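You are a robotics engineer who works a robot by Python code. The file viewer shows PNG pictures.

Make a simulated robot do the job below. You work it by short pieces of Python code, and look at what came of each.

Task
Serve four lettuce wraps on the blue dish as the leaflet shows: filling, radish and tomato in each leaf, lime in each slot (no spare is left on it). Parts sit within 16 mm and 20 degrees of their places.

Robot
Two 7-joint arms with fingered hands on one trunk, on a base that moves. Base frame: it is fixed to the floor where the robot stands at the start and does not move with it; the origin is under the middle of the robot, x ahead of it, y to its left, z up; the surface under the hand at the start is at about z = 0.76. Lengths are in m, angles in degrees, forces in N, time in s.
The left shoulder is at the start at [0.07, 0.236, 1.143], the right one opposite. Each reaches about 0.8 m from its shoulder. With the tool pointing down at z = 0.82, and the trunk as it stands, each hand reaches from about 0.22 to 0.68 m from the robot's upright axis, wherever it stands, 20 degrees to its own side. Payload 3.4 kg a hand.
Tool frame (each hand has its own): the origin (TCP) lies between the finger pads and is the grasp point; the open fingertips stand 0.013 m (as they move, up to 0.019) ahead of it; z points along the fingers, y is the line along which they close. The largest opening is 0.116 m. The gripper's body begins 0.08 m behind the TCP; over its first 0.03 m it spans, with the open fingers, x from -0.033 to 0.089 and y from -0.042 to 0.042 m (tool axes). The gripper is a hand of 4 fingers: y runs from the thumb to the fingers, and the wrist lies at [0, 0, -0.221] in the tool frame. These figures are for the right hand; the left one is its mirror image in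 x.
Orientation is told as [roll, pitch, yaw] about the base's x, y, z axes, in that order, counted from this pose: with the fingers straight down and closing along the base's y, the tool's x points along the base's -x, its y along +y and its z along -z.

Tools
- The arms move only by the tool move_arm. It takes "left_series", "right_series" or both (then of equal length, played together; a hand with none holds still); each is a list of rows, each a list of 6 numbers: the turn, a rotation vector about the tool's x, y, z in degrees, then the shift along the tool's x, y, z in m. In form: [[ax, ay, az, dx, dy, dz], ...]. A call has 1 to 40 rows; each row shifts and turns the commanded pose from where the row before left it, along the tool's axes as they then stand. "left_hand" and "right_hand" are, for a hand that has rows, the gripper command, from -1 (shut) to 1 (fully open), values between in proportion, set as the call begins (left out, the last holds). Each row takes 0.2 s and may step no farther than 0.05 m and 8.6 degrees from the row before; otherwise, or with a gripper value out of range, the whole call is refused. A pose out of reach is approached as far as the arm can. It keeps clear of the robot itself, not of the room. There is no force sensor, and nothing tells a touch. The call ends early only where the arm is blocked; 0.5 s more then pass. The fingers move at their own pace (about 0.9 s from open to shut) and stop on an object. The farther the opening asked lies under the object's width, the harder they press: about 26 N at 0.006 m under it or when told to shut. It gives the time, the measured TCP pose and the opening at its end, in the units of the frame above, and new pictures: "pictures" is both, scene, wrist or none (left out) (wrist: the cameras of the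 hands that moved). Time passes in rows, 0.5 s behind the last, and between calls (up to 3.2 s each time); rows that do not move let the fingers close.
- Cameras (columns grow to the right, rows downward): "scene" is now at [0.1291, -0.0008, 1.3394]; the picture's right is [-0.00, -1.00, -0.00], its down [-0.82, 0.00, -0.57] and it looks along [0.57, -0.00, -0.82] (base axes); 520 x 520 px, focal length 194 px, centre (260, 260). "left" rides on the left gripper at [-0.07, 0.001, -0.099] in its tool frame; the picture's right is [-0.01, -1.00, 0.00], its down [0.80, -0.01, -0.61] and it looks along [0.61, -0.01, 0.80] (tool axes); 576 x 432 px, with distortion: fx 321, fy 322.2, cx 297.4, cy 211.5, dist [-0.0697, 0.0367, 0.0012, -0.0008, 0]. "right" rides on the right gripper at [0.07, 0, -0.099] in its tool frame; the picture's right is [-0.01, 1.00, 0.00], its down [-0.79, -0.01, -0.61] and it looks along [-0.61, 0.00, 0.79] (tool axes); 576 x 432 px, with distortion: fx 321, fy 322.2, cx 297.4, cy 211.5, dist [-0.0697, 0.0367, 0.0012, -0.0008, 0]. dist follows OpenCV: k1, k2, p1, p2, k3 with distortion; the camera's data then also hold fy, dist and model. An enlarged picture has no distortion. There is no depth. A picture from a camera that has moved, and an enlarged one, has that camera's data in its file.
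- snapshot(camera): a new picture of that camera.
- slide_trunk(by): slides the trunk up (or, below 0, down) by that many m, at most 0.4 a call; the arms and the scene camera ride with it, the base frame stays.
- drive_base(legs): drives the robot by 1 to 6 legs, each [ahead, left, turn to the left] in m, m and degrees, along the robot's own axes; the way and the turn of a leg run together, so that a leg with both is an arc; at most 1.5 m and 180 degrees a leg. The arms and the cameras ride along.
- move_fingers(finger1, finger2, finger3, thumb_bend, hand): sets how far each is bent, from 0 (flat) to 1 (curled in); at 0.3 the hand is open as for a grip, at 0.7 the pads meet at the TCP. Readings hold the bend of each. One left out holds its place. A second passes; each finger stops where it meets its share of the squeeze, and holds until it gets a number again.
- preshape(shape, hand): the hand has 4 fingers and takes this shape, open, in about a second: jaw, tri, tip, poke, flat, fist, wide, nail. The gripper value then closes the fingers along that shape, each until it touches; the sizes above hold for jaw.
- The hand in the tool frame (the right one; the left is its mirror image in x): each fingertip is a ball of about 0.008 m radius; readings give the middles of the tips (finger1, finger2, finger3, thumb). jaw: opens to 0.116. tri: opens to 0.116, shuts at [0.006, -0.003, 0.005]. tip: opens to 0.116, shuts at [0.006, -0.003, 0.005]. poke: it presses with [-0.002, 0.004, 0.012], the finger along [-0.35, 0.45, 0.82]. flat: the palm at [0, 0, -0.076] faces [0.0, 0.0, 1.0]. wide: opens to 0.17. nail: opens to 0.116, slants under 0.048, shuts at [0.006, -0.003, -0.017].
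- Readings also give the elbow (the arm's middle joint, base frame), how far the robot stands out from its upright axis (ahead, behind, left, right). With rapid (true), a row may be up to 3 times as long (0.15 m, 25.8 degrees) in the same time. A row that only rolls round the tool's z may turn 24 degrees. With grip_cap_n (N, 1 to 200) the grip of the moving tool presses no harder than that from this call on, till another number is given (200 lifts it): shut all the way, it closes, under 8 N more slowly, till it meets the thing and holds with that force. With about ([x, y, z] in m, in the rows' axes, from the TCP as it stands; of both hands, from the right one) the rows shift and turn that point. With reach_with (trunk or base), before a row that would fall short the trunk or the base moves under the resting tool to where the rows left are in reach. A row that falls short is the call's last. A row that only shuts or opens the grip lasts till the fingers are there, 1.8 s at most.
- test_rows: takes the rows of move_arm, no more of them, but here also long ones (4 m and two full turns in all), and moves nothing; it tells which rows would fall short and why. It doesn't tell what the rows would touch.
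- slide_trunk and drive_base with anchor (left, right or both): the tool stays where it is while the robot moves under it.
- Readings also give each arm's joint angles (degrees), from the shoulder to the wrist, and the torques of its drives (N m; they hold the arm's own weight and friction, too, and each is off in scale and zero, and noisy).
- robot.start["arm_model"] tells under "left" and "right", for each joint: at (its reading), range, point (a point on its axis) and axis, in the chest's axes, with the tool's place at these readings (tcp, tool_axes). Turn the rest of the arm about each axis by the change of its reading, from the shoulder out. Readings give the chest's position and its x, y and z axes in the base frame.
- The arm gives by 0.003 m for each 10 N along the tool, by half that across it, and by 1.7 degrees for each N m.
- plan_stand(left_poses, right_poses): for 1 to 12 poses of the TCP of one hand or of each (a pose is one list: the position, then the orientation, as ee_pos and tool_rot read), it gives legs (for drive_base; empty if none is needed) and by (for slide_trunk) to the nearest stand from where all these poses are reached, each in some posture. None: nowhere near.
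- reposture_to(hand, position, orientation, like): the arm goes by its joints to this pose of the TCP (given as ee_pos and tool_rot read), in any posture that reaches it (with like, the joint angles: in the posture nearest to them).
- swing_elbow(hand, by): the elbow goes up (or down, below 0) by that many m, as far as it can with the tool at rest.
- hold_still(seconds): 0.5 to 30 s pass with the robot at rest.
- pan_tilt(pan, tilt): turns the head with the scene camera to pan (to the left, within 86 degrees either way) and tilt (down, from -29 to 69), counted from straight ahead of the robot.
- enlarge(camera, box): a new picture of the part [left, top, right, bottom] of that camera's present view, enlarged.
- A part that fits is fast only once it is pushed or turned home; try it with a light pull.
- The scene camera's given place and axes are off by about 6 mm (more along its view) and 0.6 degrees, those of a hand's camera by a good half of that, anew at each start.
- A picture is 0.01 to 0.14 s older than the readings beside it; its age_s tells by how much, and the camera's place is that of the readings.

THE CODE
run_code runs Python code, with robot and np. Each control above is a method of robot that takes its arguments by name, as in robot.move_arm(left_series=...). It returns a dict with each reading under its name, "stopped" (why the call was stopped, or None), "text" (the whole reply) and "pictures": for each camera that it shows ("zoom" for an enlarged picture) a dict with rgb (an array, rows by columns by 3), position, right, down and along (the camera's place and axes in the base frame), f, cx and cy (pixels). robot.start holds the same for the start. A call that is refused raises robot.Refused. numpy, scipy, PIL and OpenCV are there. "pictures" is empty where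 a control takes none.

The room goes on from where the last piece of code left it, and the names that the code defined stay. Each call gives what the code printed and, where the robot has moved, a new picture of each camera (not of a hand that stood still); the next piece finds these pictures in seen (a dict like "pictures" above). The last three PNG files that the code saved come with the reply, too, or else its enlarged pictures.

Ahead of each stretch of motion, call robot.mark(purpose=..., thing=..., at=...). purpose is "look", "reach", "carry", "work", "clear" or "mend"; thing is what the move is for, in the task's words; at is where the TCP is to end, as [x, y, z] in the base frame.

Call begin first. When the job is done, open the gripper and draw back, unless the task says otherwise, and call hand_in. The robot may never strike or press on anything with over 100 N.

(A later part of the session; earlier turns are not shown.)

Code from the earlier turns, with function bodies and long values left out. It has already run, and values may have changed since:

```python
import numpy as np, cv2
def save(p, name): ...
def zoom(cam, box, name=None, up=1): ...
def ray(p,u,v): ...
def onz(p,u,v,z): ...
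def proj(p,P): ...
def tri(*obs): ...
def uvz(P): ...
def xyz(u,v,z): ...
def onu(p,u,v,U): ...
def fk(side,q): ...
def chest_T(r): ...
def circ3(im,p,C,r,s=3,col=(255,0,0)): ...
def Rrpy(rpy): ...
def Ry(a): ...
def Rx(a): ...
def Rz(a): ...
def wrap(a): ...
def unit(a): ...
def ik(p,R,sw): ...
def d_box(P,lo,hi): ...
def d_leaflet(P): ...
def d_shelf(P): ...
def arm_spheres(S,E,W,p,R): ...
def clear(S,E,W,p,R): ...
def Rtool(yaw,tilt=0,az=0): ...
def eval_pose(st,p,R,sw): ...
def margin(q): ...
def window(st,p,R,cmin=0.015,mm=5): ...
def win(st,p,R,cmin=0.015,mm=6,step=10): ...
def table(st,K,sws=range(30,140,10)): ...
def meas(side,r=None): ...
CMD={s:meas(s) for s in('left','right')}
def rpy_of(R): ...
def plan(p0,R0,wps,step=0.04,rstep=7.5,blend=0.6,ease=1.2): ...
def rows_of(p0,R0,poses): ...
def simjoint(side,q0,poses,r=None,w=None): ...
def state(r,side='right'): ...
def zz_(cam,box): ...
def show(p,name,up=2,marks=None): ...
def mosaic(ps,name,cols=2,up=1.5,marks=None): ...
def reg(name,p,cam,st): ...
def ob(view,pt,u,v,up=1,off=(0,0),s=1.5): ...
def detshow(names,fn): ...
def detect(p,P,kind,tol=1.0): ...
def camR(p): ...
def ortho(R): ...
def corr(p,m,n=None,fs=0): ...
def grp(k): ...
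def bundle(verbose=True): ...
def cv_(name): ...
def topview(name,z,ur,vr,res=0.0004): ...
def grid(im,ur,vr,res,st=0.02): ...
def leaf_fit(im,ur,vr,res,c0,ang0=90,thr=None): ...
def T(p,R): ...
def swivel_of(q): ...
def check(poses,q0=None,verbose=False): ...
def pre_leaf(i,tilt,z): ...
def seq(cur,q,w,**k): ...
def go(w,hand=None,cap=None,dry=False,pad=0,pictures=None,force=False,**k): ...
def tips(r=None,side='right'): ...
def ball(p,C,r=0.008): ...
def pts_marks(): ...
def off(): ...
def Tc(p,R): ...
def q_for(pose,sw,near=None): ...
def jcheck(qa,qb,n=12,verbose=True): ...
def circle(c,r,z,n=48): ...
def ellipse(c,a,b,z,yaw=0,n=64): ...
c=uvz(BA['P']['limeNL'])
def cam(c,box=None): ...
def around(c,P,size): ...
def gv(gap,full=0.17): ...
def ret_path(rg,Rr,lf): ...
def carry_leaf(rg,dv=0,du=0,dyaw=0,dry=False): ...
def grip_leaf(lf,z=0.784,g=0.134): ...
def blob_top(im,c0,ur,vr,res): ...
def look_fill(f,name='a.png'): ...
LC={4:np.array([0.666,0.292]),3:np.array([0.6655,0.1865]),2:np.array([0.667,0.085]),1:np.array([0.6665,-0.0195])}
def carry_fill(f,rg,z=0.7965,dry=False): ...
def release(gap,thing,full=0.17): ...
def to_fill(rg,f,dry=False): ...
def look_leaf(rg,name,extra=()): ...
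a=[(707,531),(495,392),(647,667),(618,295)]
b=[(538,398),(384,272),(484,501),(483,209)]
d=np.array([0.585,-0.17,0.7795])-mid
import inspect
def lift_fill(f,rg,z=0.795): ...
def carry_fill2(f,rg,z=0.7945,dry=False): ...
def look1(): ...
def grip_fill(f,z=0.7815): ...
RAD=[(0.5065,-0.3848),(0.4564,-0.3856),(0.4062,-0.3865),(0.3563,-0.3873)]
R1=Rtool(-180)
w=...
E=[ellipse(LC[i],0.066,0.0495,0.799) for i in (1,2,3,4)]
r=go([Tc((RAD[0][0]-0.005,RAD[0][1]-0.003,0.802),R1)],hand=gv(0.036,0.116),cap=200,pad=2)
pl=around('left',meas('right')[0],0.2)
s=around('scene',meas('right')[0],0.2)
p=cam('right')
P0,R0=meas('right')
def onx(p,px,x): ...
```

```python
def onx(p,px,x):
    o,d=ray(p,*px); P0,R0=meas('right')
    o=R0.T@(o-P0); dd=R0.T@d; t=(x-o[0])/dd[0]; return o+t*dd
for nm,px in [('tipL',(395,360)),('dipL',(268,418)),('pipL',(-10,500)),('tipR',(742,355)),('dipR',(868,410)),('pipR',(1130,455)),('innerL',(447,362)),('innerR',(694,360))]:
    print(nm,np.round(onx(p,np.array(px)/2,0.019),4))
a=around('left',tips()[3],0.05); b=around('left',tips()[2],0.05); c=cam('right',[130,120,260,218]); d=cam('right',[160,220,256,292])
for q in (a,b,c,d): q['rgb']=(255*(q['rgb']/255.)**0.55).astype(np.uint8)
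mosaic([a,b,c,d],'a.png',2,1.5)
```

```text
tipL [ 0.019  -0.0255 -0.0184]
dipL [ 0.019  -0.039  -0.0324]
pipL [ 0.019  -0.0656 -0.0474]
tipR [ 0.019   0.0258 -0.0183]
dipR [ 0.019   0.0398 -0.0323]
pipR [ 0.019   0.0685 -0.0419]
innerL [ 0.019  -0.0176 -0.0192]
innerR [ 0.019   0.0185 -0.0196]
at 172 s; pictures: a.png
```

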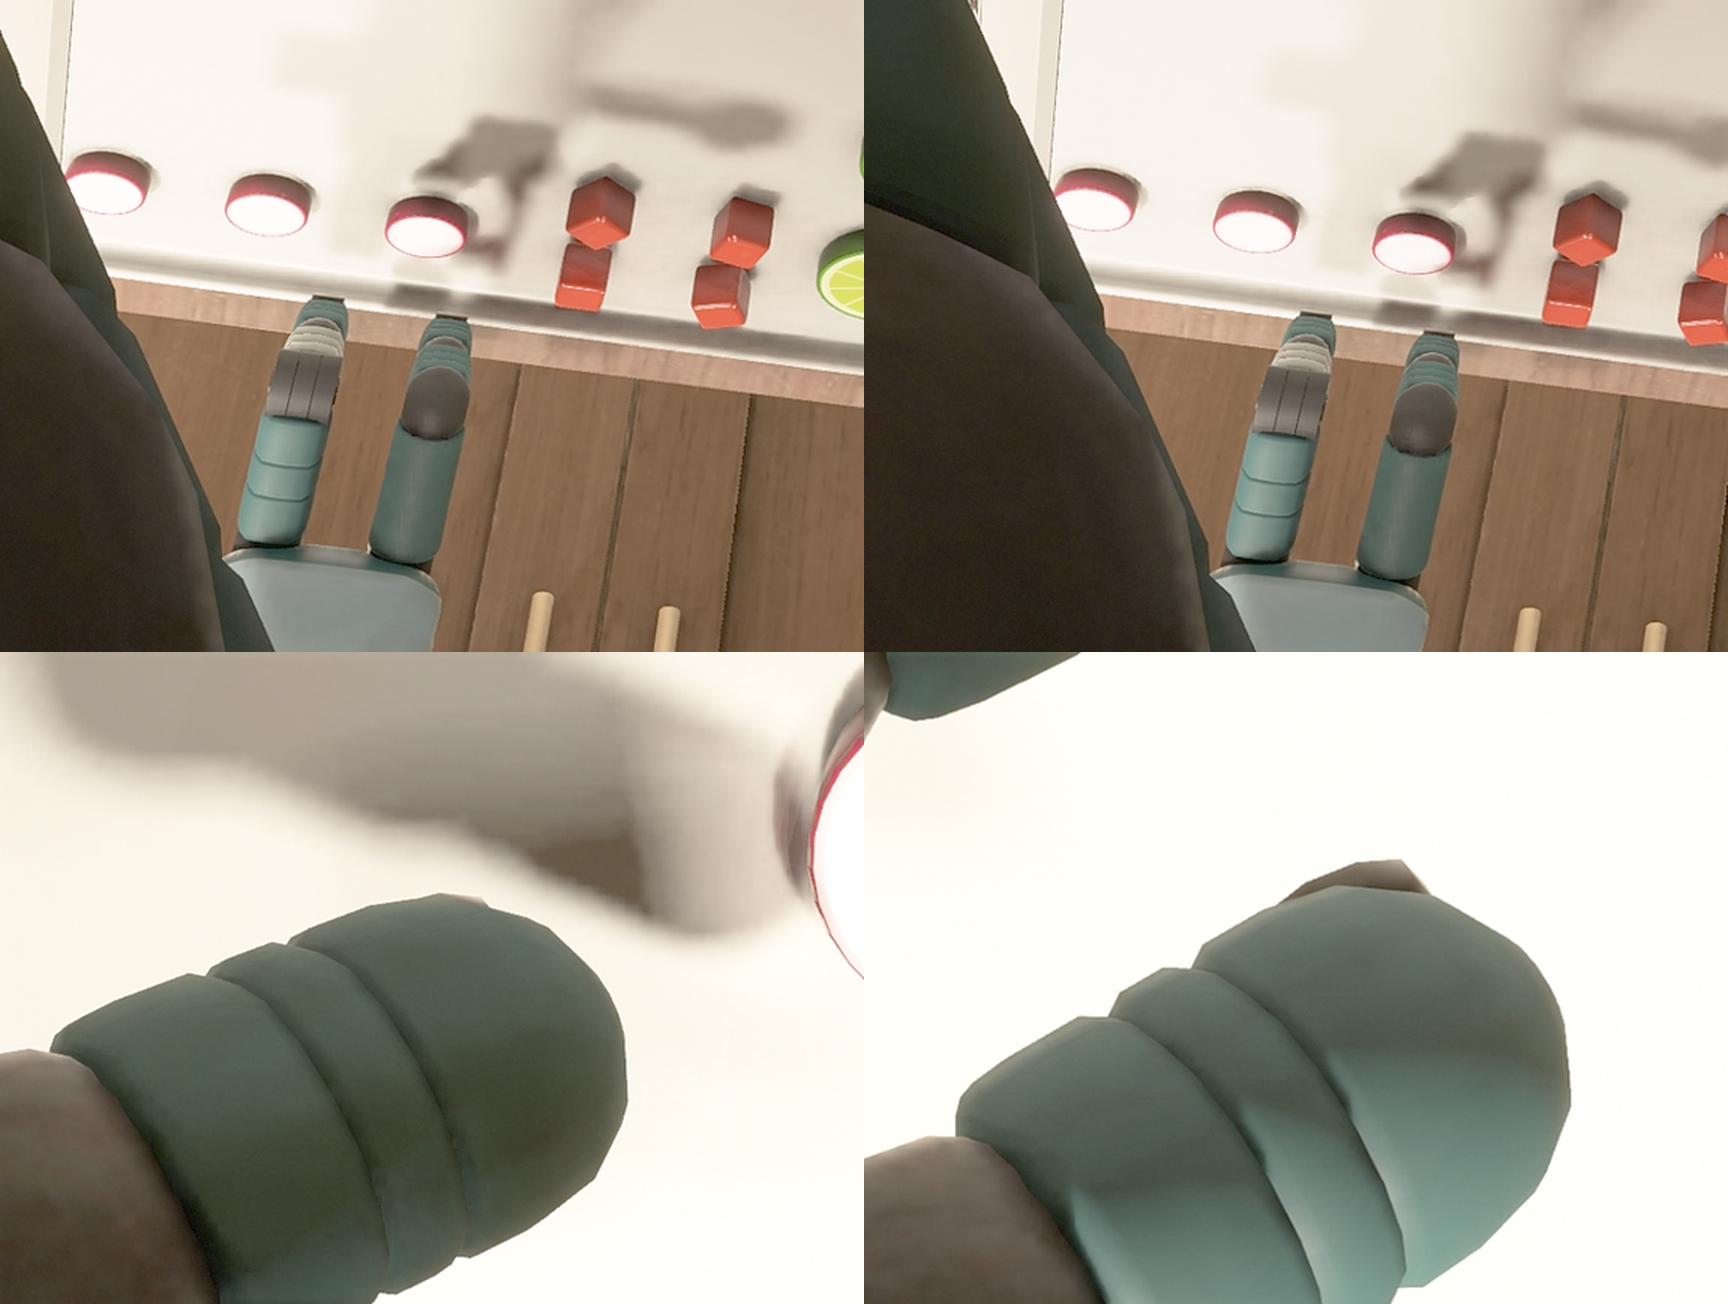

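```python
P0,R0=meas('right')
def tri2(ls):
    A=np.zeros((3,3));b_=np.zeros(3)
    for o,dd in ls: M=np.eye(3)-np.outer(dd,dd); A+=M; b_+=M@o
    X=np.linalg.solve(A,b_); return X,[np.linalg.norm(np.cross(X-o,dd)) for o,dd in ls]
X,e=tri2([ray(d,358.7,138.7),ray(b,(1333-864)/1.5,318/1.5)]); print(R0.T@(X-P0),e)
for x in (-0.019,-0.016,-0.014,-0.012): print(x,onx(d,(358.7,138.7),x),onx(d,((1430-864)/1.5,(895-652)/1.5),x))
for x in (0.019,0.022,0.024): print(x,onx(c,(485/1.5,(902-652)/1.5),x))
# left-hand own fingers, seen by its own camera and the scene camera
s=around('scene',meas('left')[0],0.12); s['rgb']=(255*(s['rgb']/255.)**0.55).astype(np.uint8); show(s,'a.png',2)
print(robot.start['text'][:3000])
```

```text
[-0.0114 -0.0255 -0.0117] [np.float64(0.0007589520959707837), np.float64(0.0007589520959708168)]
-0.019 [-0.019  -0.0279 -0.0045] [-0.019  -0.0262 -0.0068]
-0.016 [-0.016  -0.0268 -0.0078] [-0.016  -0.0251 -0.01  ]
-0.014 [-0.014  -0.026  -0.0099] [-0.014  -0.0244 -0.0121]
-0.012 [-0.012  -0.0252 -0.0121] [-0.012  -0.0237 -0.0142]
0.019 [ 0.019  -0.0277 -0.0035]
0.022 [ 0.022  -0.0257 -0.0094]
0.024 [ 0.024  -0.0244 -0.0132]
time_s: 0.0
left_ee_pos: [0.5258, 0.1394, 1.0054]
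left_tool_rot: [0.0, 0.0, 0.0]
left_finger_gap: 0.1162
left_shape: jaw
left_bend: [0.3, 0.3, 0.3, 0.3]
left_fingertips: [[-0.0193, 0.0655, 0.0046], [0.0187, 0.0662, 0.0049], [0.0188, -0.0663, 0.0045], [-0.0181, -0.0663, 0.0049]]
left_joint angles: [95.4, 31.8, -82.8, 83.0, -86.7, 100.5, -38.2]
left_joint torques: [11.91, 0.27, 6.97, -0.3, 0.18, -0.12, 0.01]
left_elbow: [0.3181, 0.3544, 1.1701]
right_ee_pos: [0.3542, -0.2097, 1.0676]
right_tool_rot: [0.0, 0.0, 0.0]
right_finger_gap: 0.1158
right_shape: jaw
right_bend: [0.3, 0.3, 0.3, 0.3]
right_fingertips: [[0.0192, 0.0658, 0.0042], [-0.0192, 0.0656, 0.0055], [-0.0184, -0.0657, 0.0052], [0.0192, -0.0665, 0.0044]]
right_joint angles: [-18.9, 128.7, 42.0, 125.1, 129.3, -82.3, -37.1]
right_joint torques: [4.8, 3.69, 3.78, -2.54, 0.0, -0.05, -0.09]
right_elbow: [0.1497, -0.436, 1.3122]
trunk travel left (down, up): [-0.65, 0.29]
robot x, y, heading: [0.0008, -0.0022, 0.1]
stands out: [0.621, 0.263, 0.424, 0.513]
chest position: [0.0033, -0.0002, 1.1432]
chest axes: [[1.0, 0.0, -0.0026], [0.0, 1.0, 0.0004], [0.0026, -0.0004, 1.0]]
head pan, tilt: [-0.3, 54.9]
at 172 s; pictures: a.png
```

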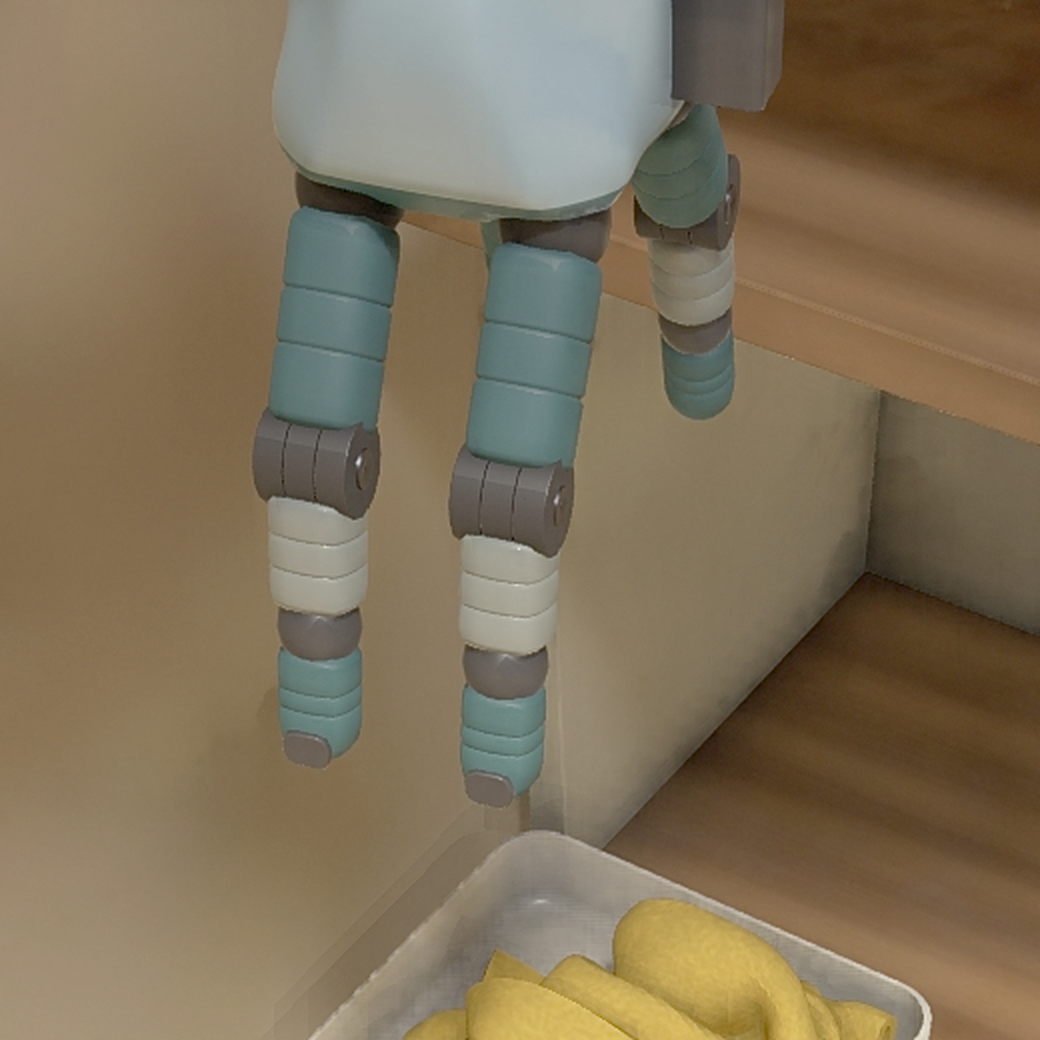

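```python
P=xyz(*RAD[0],0.772)
pl=cam('left'); q=proj(pl,P)[0]; a=cam('left',[int(q[0]-24),int(q[1]-18),int(q[0]+24),int(q[1]+18)])
pr=cam('right'); P2=xyz(*RAD[3],0.772); q=proj(pr,P2)[0]; b=cam('right',[int(q[0]-48),int(q[1]-60),int(q[0]+48),int(q[1]+12)])
ims=[]
for pp in (a,b):
    pp['rgb']=(255*(pp['rgb']/255.)**0.7).astype(np.uint8)
mk=[ellipse(c_,0.0125,0.0125,z_) for c_ in RAD for z_ in (0.7763,0.768)]
mosaic([a,b],'a.png',2,1.6); mosaic([a,b],'b.png',2,1.6,mk)
```

```text
at 172 s; pictures: a.png, b.png
```

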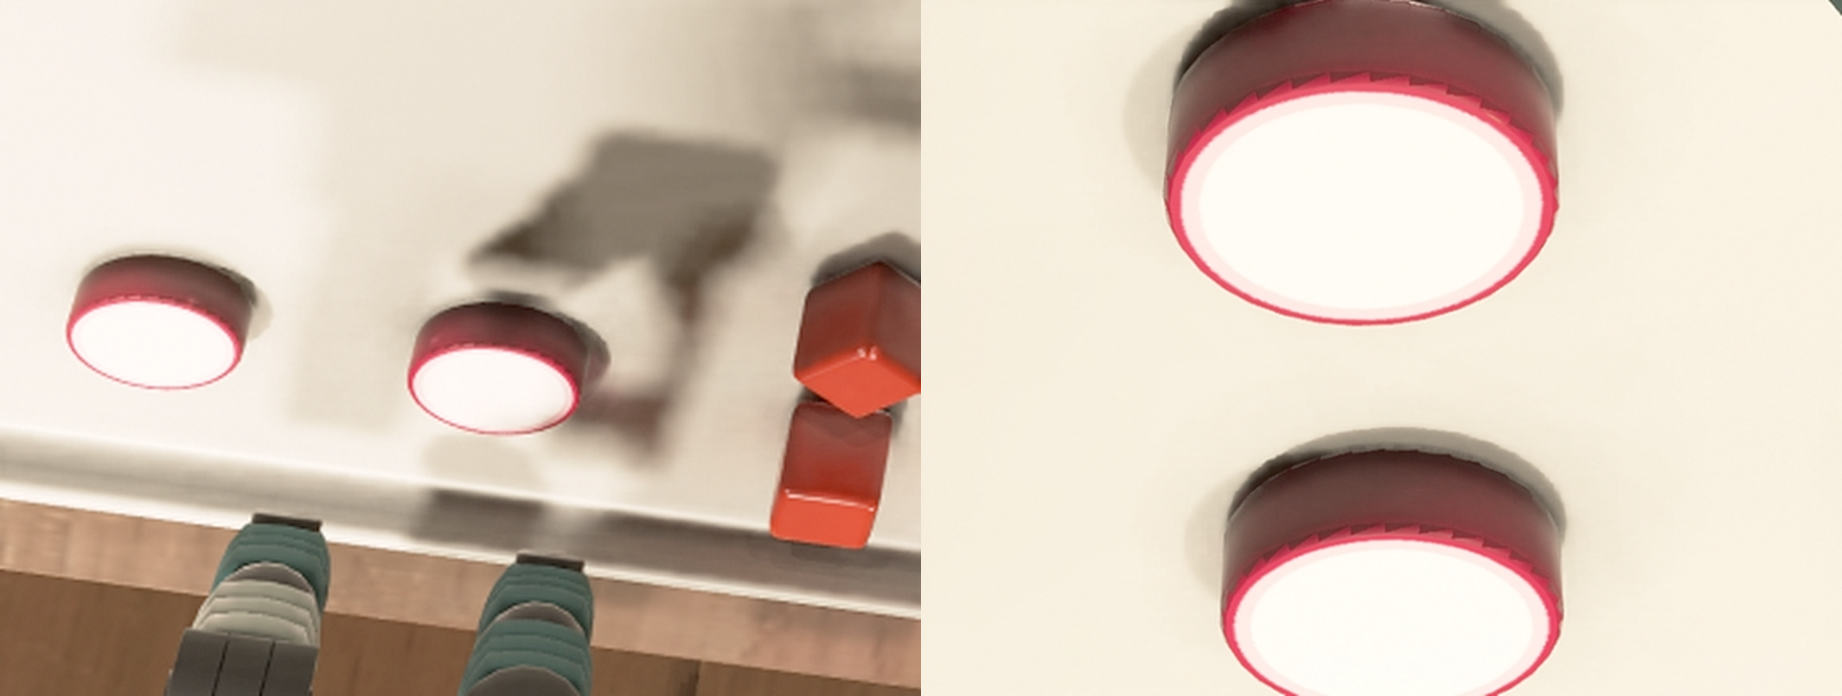

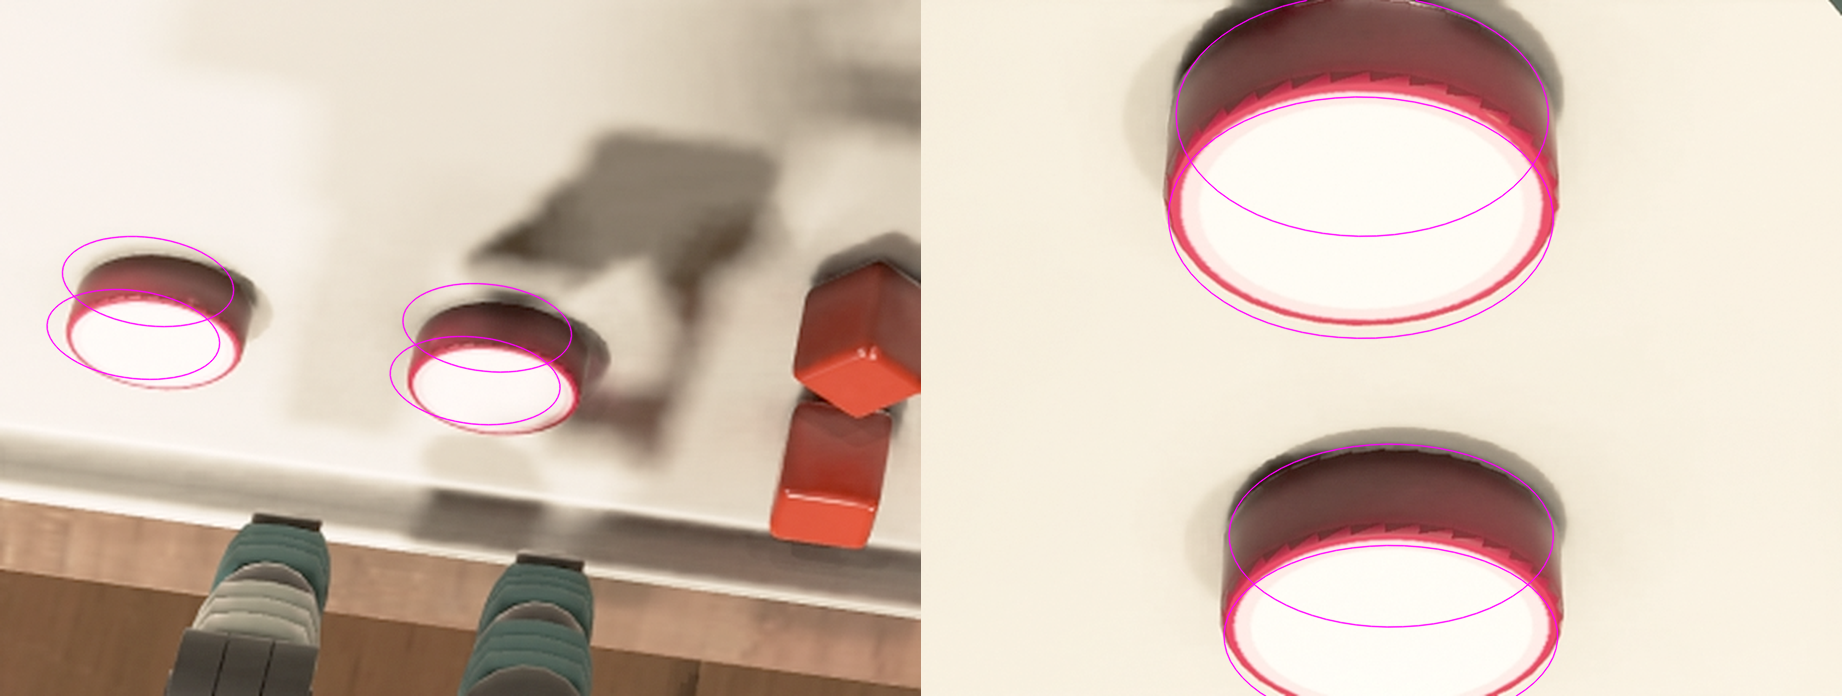

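```python
r=robot.move_fingers(finger1=0.57,thumb_bend=0.57,hand='right'); state(r)
print(r['right_fingertips'],r['right_bend'],r['right_shape'],[uvz(t) for t in tips()])
p=cam('right'); show(p,'c.png',2,[ball(p,t) for t in tips()]+[ellipse(RAD[0],0.0125,0.0125,0.7755)])
pl=around('left',meas('right')[0],0.12); show(pl,'a.png',1.6)
```

```text
t 173.6 stopped None | tcp uvz [ 0.5013 -0.3879  0.8014] rpy [0.1, -0.2, -173.1] gap 0.0294 q [60.9, 112.2, -124.6, 81.8, 123.0, -33.7, 70.9] elbow [ 0.3354 -0.3017  1.2705] chest [0.0605, 0.1284, 1.2439]
   cmd-meas mm [ 1.6 -0.6  0.2] deg [ 0.12 -0.19  0.1 ]
[[0.0193, 0.0162, -0.0019], [-0.0196, 0.025, -0.0165], [-0.019, -0.0252, -0.0163], [0.0192, -0.0285, 0.0048]] [0.67, 0.61, 0.61, 0.56] fingers [array([ 0.5205, -0.4041,  0.8033]), array([ 0.4817, -0.4128,  0.818 ]), array([ 0.4824, -0.3626,  0.8177]), array([ 0.5205, -0.3594,  0.7965])]
at 174 s; pictures: scene, right, c.png, a.png
```

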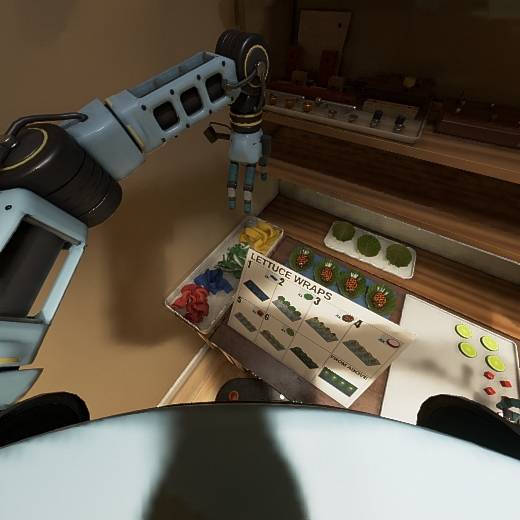

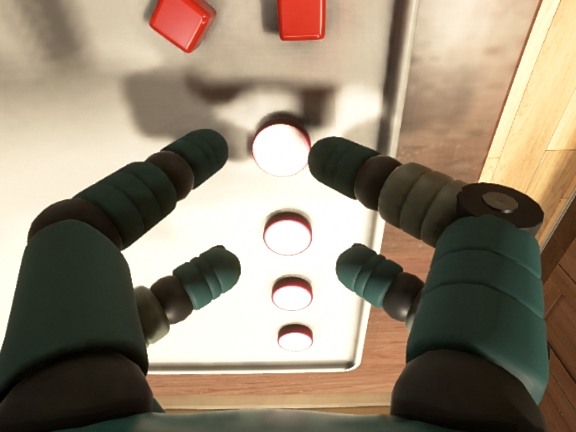

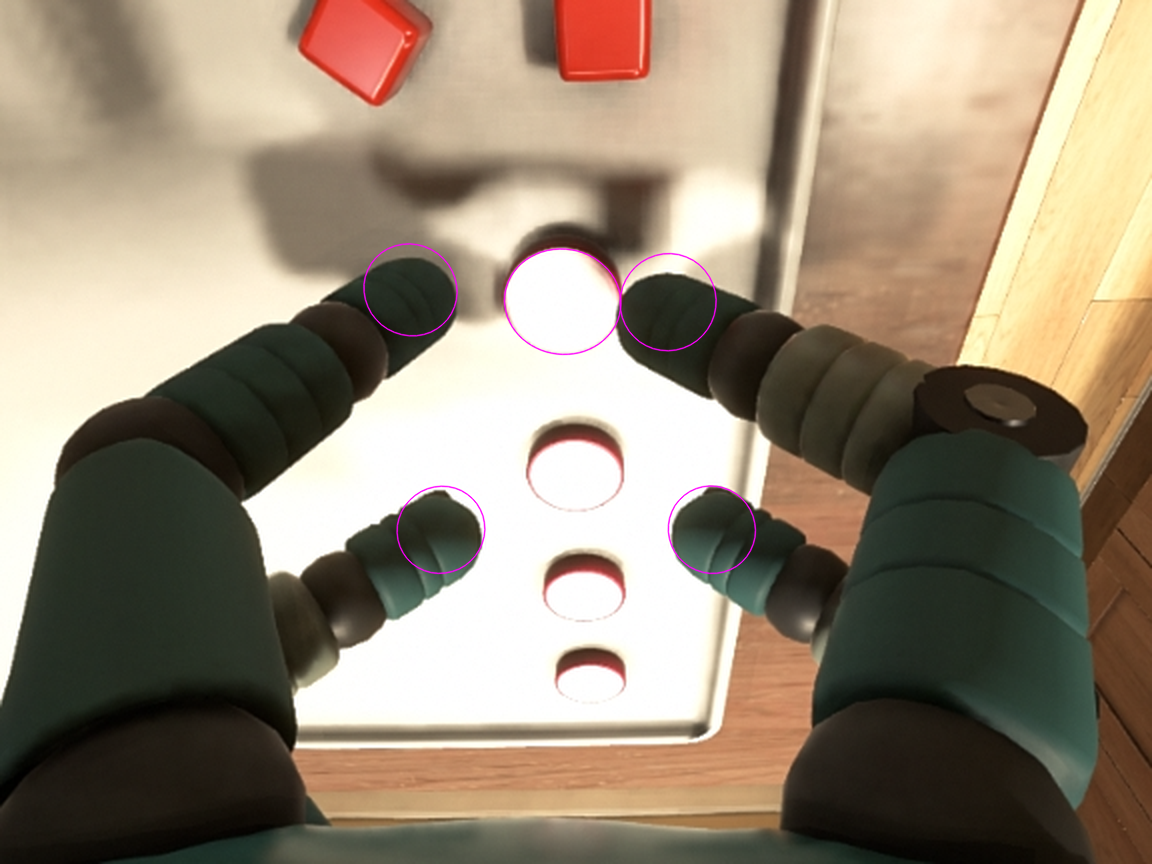

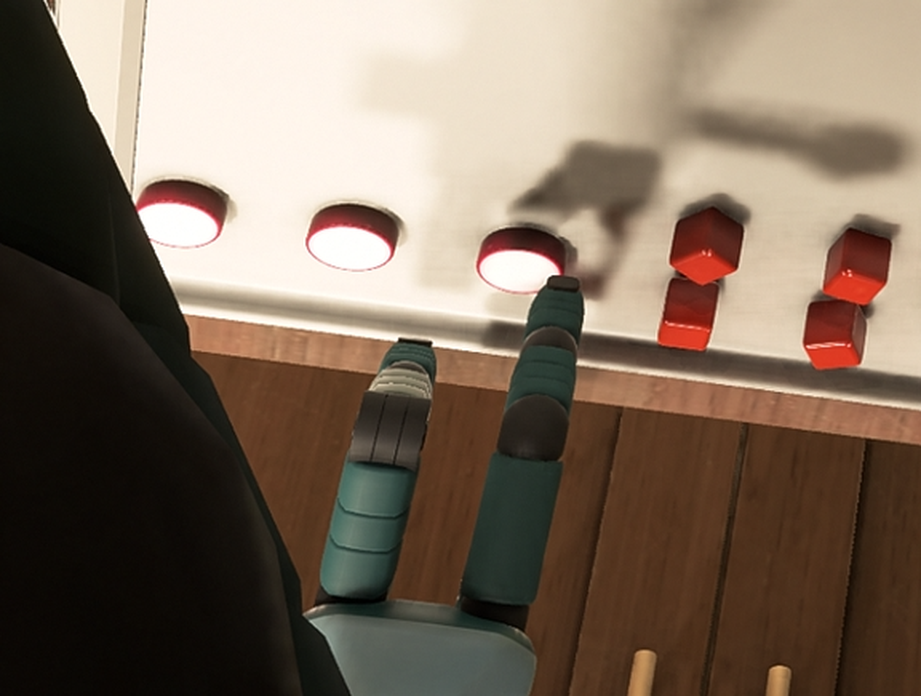

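```python
r=go([Tc((RAD[0][0]-0.019,RAD[0][1],0.794),R1)],cap=8)
print(r['right_fingertips'],r['right_bend'],r['right_shape'],[uvz(t) for t in tips()])
p=cam('right'); show(p,'c.png',2,[ball(p,t) for t in tips()]+[ellipse(RAD[0],0.0125,0.0125,0.7755)])
```

```text
rows 2 min leaflet 242 mm (row 0), shelf 169 mm (row 0), joint margin 20; end swivel 150 [  62.  112. -127.   82.  124.  -31.   70.]
t 174.6 stopped None | tcp uvz [ 0.4867 -0.383   0.7934] rpy [0.2, -0.2, -173.1] gap 0.0356 q [62.5, 113.3, -127.1, 84.0, 120.7, -31.8, 72.4] elbow [ 0.3286 -0.3064  1.2672] chest [0.0611, 0.1275, 1.2408]
   cmd-meas mm [ 2.4 -2.4  0.8] deg [ 0.22 -0.17  0.1 ]
   swivel 149
[[0.0182, 0.0222, 0.0009], [-0.0196, 0.025, -0.0165], [-0.019, -0.0252, -0.0163], [0.0192, -0.0285, 0.0048]] [0.61, 0.61, 0.61, 0.56] fingers [array([ 0.5048, -0.4052,  0.7925]), array([ 0.4671, -0.4079,  0.8101]), array([ 0.4678, -0.3577,  0.8097]), array([ 0.5059, -0.3545,  0.7884])]
at 175 s; pictures: scene, right, c.png
```

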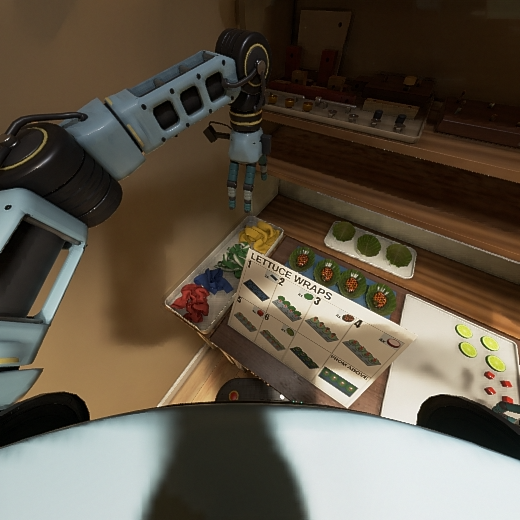

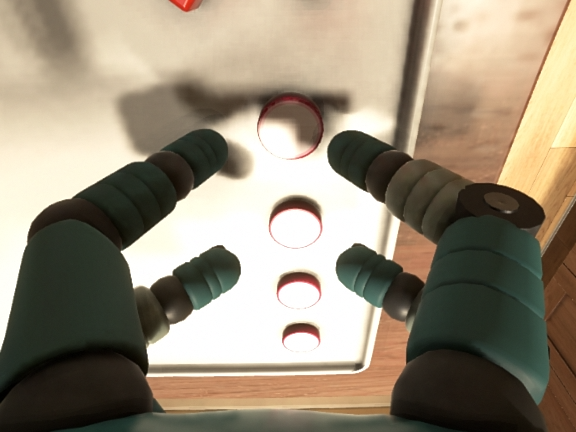

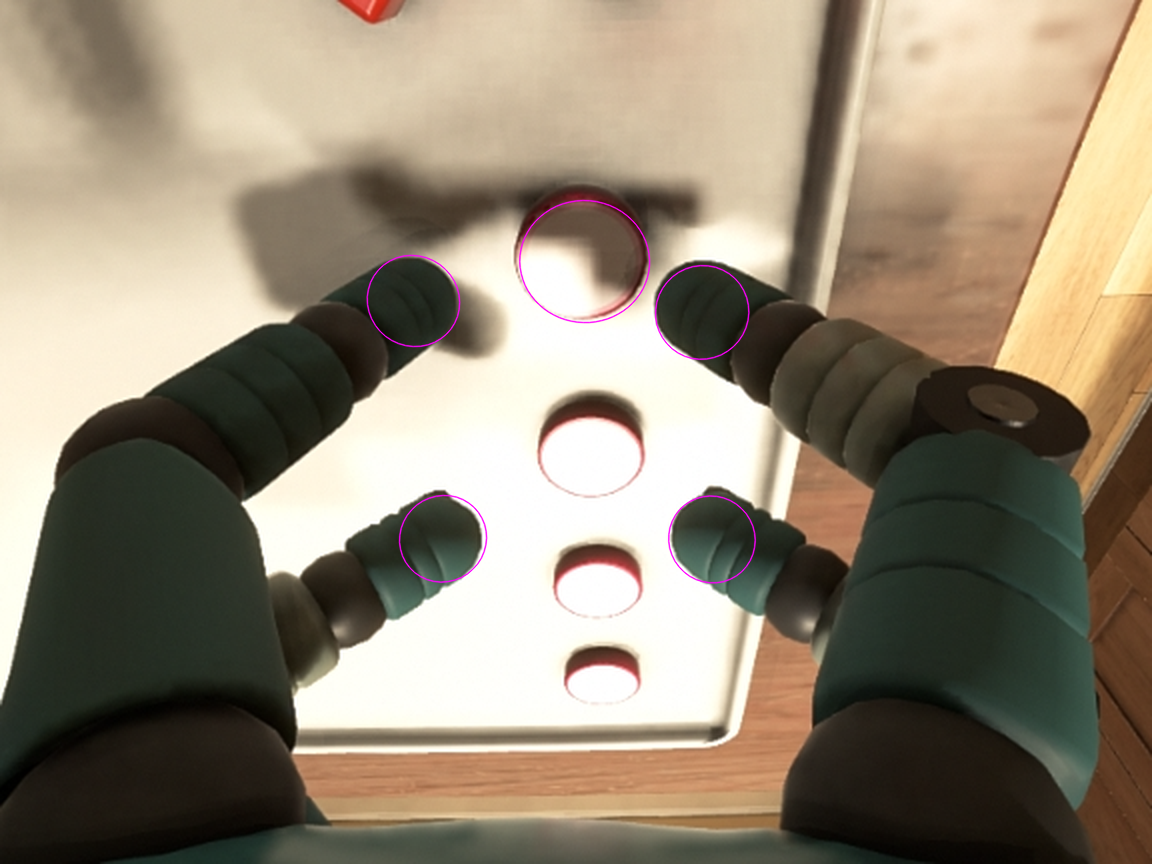

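```python
r=robot.move_fingers(finger1=0.57,hand='right'); state(r)
print(r['right_fingertips'],r['right_bend'],r['right_shape'],[uvz(t) for t in tips()])
p=cam('right'); show(p,'c.png',2,[ball(p,t) for t in tips()]+[ellipse(RAD[0],0.0125,0.0125,0.7755)])
```

```text
t 175.8 stopped None | tcp uvz [ 0.4862 -0.3831  0.7937] rpy [0.2, -0.2, -173.1] gap 0.04 q [62.5, 113.4, -127.1, 84.0, 120.8, -31.8, 72.3] elbow [ 0.3296 -0.3052  1.2639] chest [0.061, 0.1275, 1.2408]
   cmd-meas mm [ 2.9 -2.3  0.5] deg [ 0.22 -0.17  0.1 ]
[[0.0194, 0.0275, 0.0044], [-0.0196, 0.025, -0.0165], [-0.019, -0.0252, -0.0163], [0.0192, -0.0285, 0.0048]] [0.57, 0.61, 0.61, 0.56] fingers [array([ 0.5056, -0.4107,  0.7893]), array([ 0.4666, -0.408 ,  0.8104]), array([ 0.4673, -0.3578,  0.81  ]), array([ 0.5055, -0.3547,  0.7887])]
at 176 s; pictures: scene, right, c.png
```

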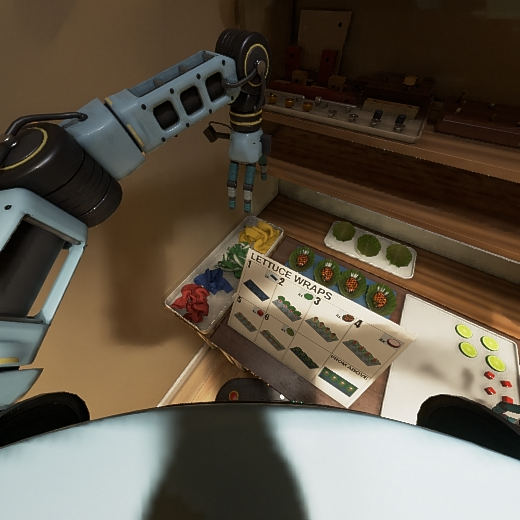

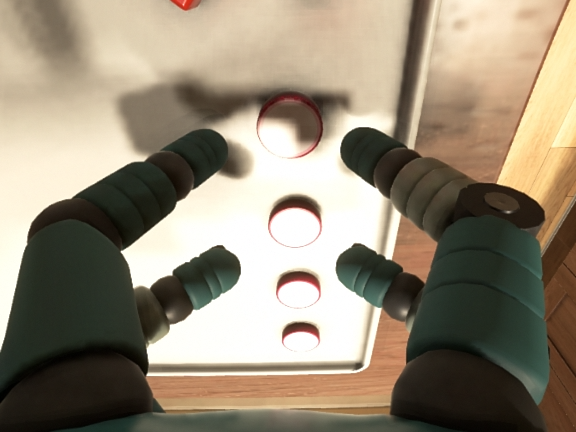

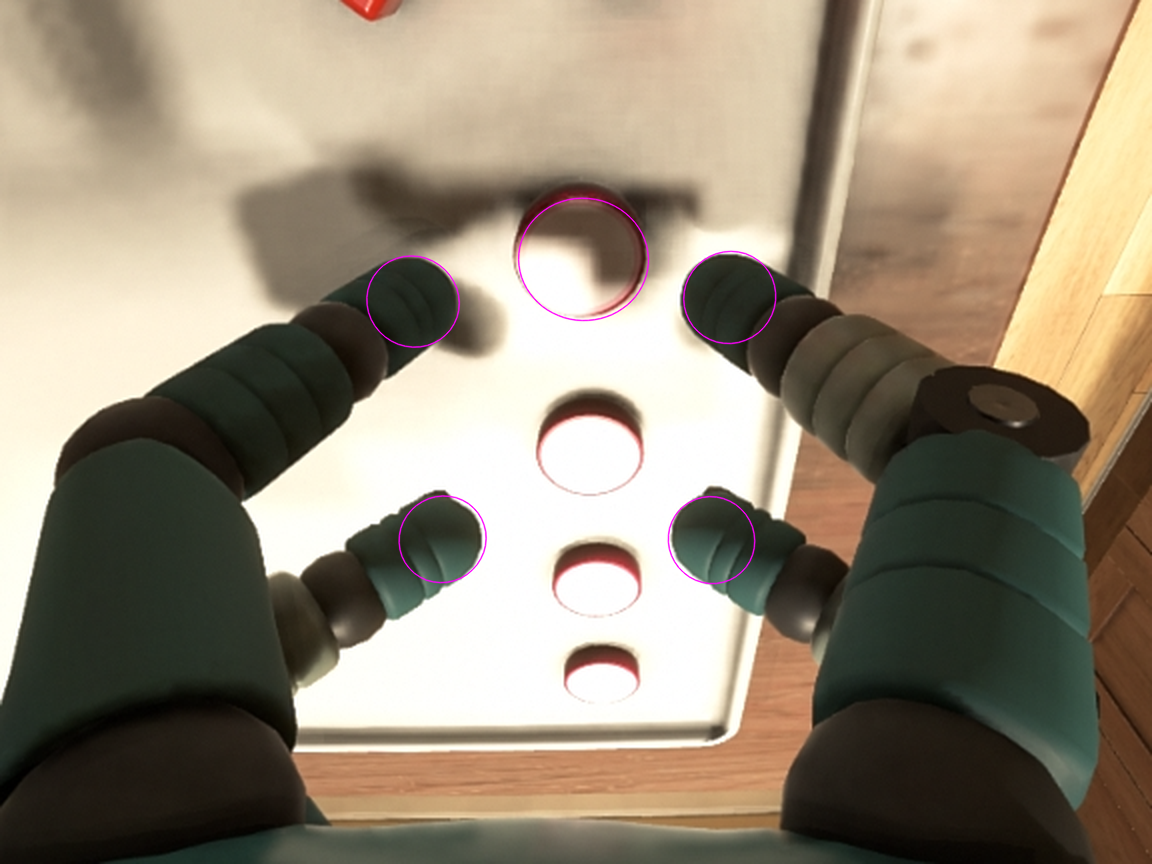

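```python
PO=np.array([0.019,0,0.0046])
def TP(p,R,c=False):
    """pose whose pinch point (finger1+thumb) is at table point p"""
    q=np.array(p)-R@PO
    return Tc(q,R) if c else T(q,R)
def pin(r=None):
    P,R=meas('right',r); return uvz(P+R@PO)
RAD[0]=(0.5070,-0.3843)
r=go([(*TP((*RAD[0],0.7757),R1,True),0.006)])
print(pin(),r['right_fingertips'],r['right_joint torques'],[uvz(t) for t in tips()])
p=cam('right'); show(p,'c.png',2,[ball(p,t) for t in tips()]+[ellipse(RAD[0],0.0125,0.0125,0.7755)])
pl=around('left',xyz(*RAD[0],0.775),0.08); show(pl,'a.png',1.8)
```

```text
rows 4 min leaflet 239 mm (row 3), shelf 177 mm (row 0), joint margin 15; end swivel 150 [  66.  111. -132.   80.  124.  -31.   70.]
t 177.0 stopped None | tcp uvz [ 0.4899 -0.3832  0.781 ] rpy [0.1, -0.2, -173.1] gap 0.0413 q [65.1, 110.9, -131.3, 81.4, 123.4, -30.5, 70.5] elbow [ 0.3354 -0.306   1.2568] chest [0.061, 0.1275, 1.2408]
   cmd-meas mm [ 1.  -3.4 -0.2] deg [ 0.12 -0.19  0.1 ]
   swivel 151
[ 0.5088 -0.3832  0.7763] [[0.0193, 0.0283, 0.0044], [-0.0196, 0.025, -0.0165], [-0.019, -0.0252, -0.0163], [0.0192, -0.0285, 0.0048]] [-0.87, 4.99, 1.93, -1.8, 0.03, 0.06, -0.07] [array([ 0.5091, -0.4115,  0.7766]), array([ 0.4703, -0.4081,  0.7976]), array([ 0.471 , -0.3579,  0.7973]), array([ 0.5091, -0.3547,  0.7761])]
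at 177 s; pictures: scene, right, c.png, a.png
```

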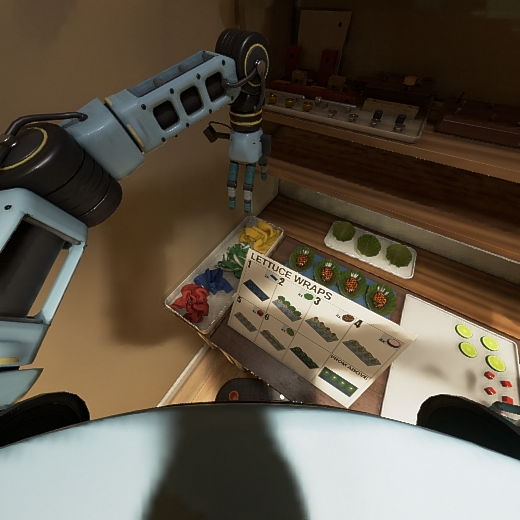

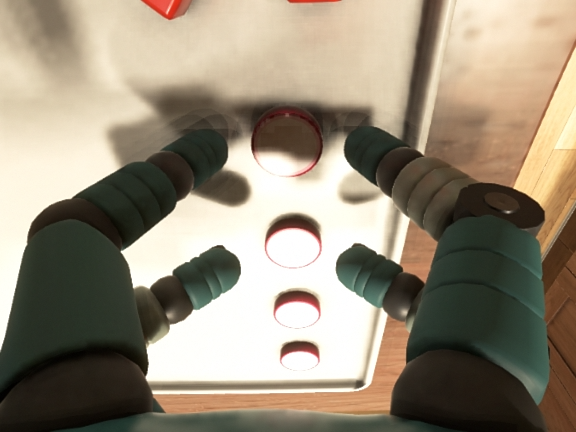

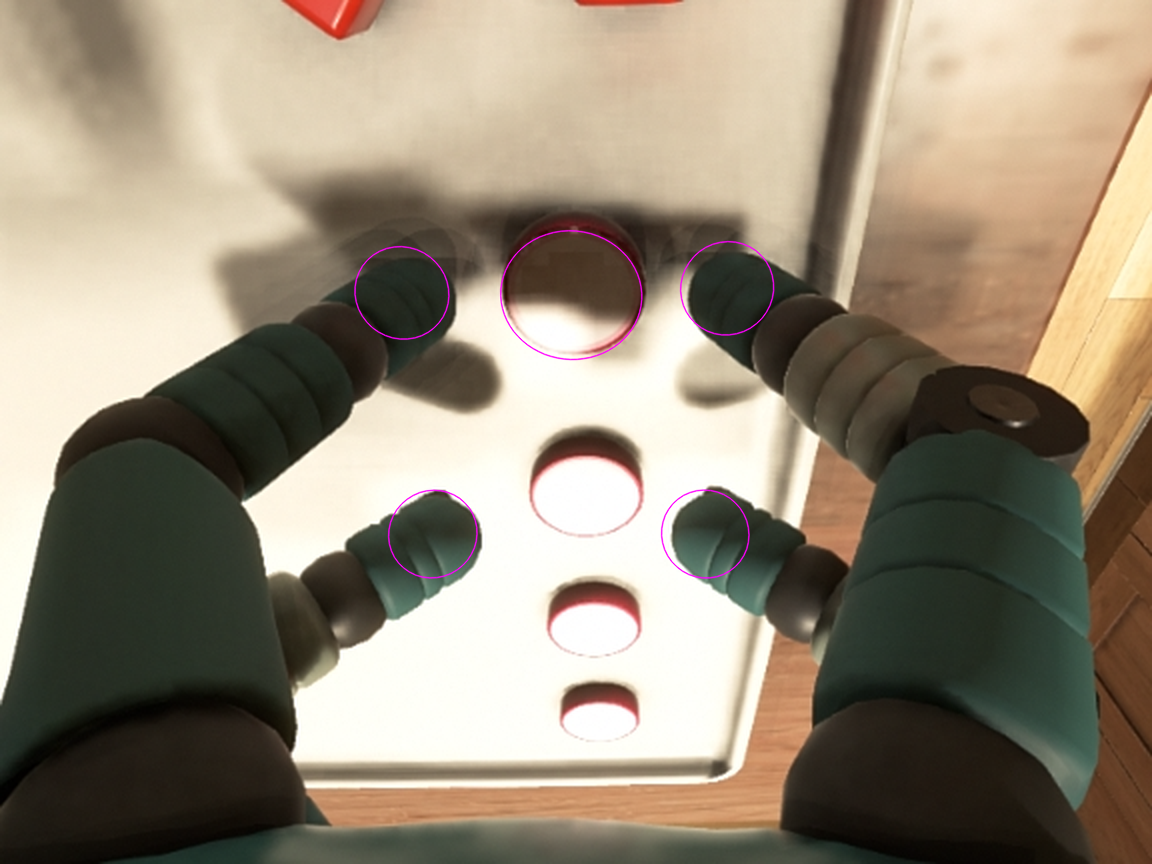

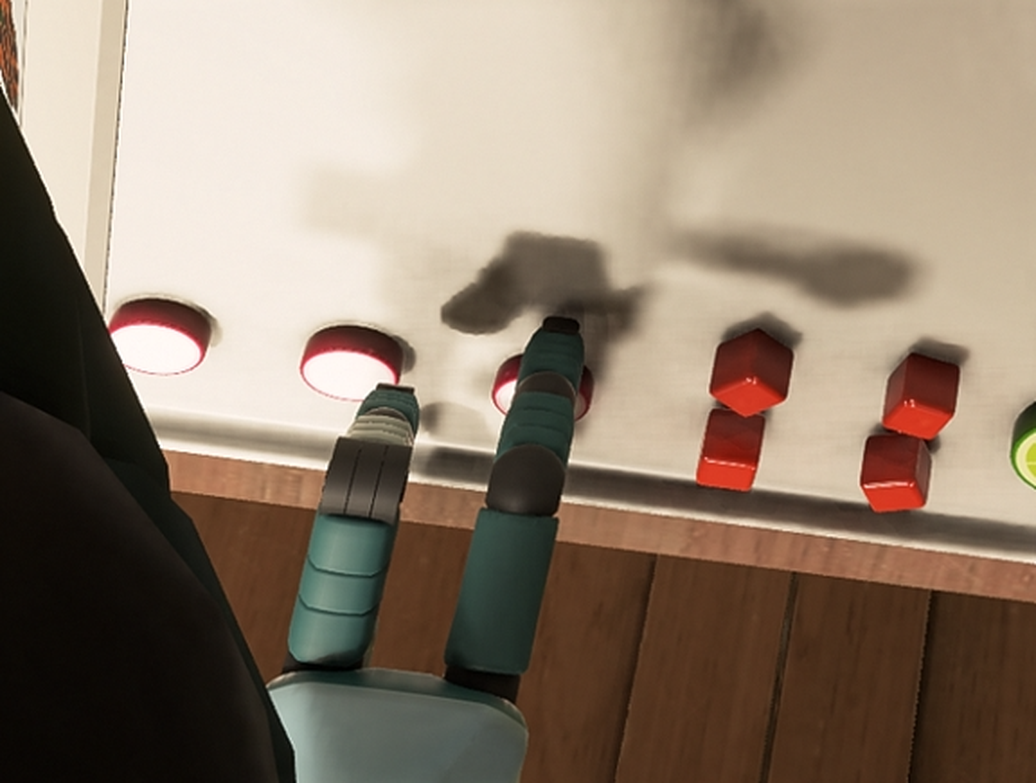

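```python
def nudge(du=0,dv=0,dz=0,**k):
    P,R=CMD['right']; return go([(P+xyz(du,dv,dz),R)],ease=0.01,**k)
print(xyz(0,0,0))
r=nudge(0,0,-0.0015)
print(pin(),r['right_fingertips'],r['right_joint torques'],[uvz(t) for t in tips()])
p=cam('right',[170,80,410,260]); p['rgb']=(255*(p['rgb']/255.)**0.7).astype(np.uint8); show(p,'c.png',2)
```

```text
[0. 0. 0.]
rows 1 min leaflet 238 mm (row 0), shelf 179 mm (row 0), joint margin 15; end swivel 151 [  66.  110. -132.   80.  124.  -31.   70.]
t 177.6 stopped None | tcp uvz [ 0.4885 -0.3846  0.7804] rpy [0.1, -0.1, -173.1] gap 0.0409 q [65.5, 110.6, -131.8, 81.1, 123.8, -30.3, 70.1] elbow [ 0.3377 -0.2986  1.256 ] chest [0.0607, 0.1277, 1.2409]
   cmd-meas mm [ 2.4 -2.  -1.1] deg [ 0.11 -0.09  0.1 ]
   swivel 151
[ 0.5075 -0.3846  0.7758] [[0.0193, 0.0283, 0.0044], [-0.0196, 0.025, -0.0165], [-0.019, -0.0252, -0.0163], [0.0192, -0.0285, 0.0048]] [-0.93, 4.41, 1.73, -1.57, 0.03, -0.05, -0.1] [array([ 0.5077, -0.4129,  0.776 ]), array([ 0.4689, -0.4095,  0.797 ]), array([ 0.4695, -0.3593,  0.7967]), array([ 0.5077, -0.3561,  0.7755])]
at 178 s; pictures: scene, c.png
```

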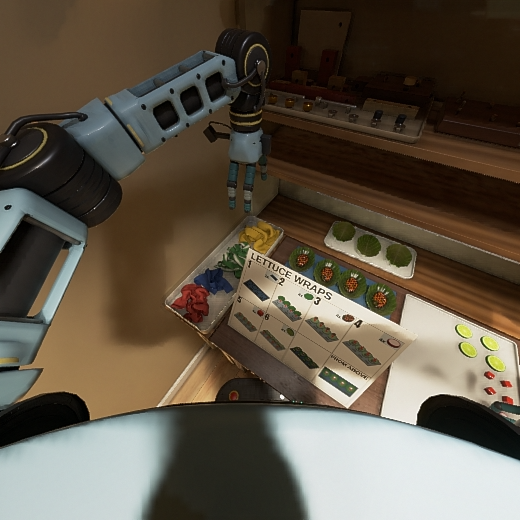

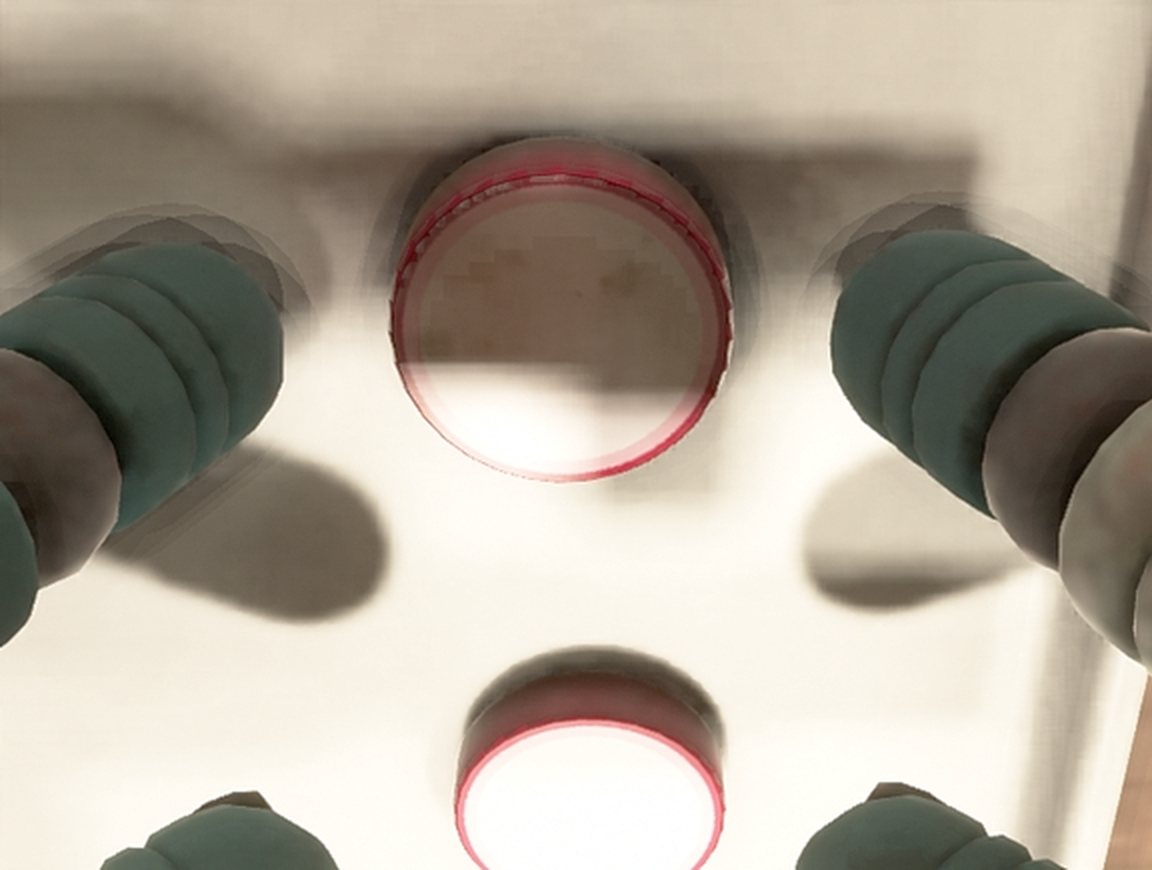

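```python
r=nudge(0,0,-0.0013)
print(pin(),r['right_fingertips'],r['right_joint torques'],[uvz(t) for t in tips()])
p=cam('right',[170,80,410,260]); p['rgb']=(255*(p['rgb']/255.)**0.7).astype(np.uint8); show(p,'c.png',2)
```

```text
rows 1 min leaflet 238 mm (row 0), shelf 180 mm (row 0), joint margin 14; end swivel 151 [  66.  110. -133.   80.  125.  -31.   69.]
t 178.3 stopped None | tcp uvz [ 0.4884 -0.385   0.7802] rpy [0.0, 0.0, -173.1] gap 0.0412 q [65.9, 110.5, -132.3, 80.7, 124.2, -30.3, 69.7] elbow [ 0.3382 -0.306   1.2595] chest [0.0612, 0.1274, 1.2423]
   cmd-meas mm [ 2.4 -1.6 -2.2] deg [0.  0.  0.1]
   swivel 151
[ 0.5074 -0.385   0.7756] [[0.0189, 0.0284, 0.0049], [-0.0196, 0.025, -0.0165], [-0.019, -0.0252, -0.0163], [0.0184, -0.0292, 0.0046]] [-0.94, 3.51, 1.92, -1.18, -0.03, 0.15, -0.07] [array([ 0.5073, -0.4134,  0.7753]), array([ 0.4688, -0.41  ,  0.7967]), array([ 0.4695, -0.3598,  0.7965]), array([ 0.5069, -0.3558,  0.7756])]
at 178 s; pictures: scene, c.png
```

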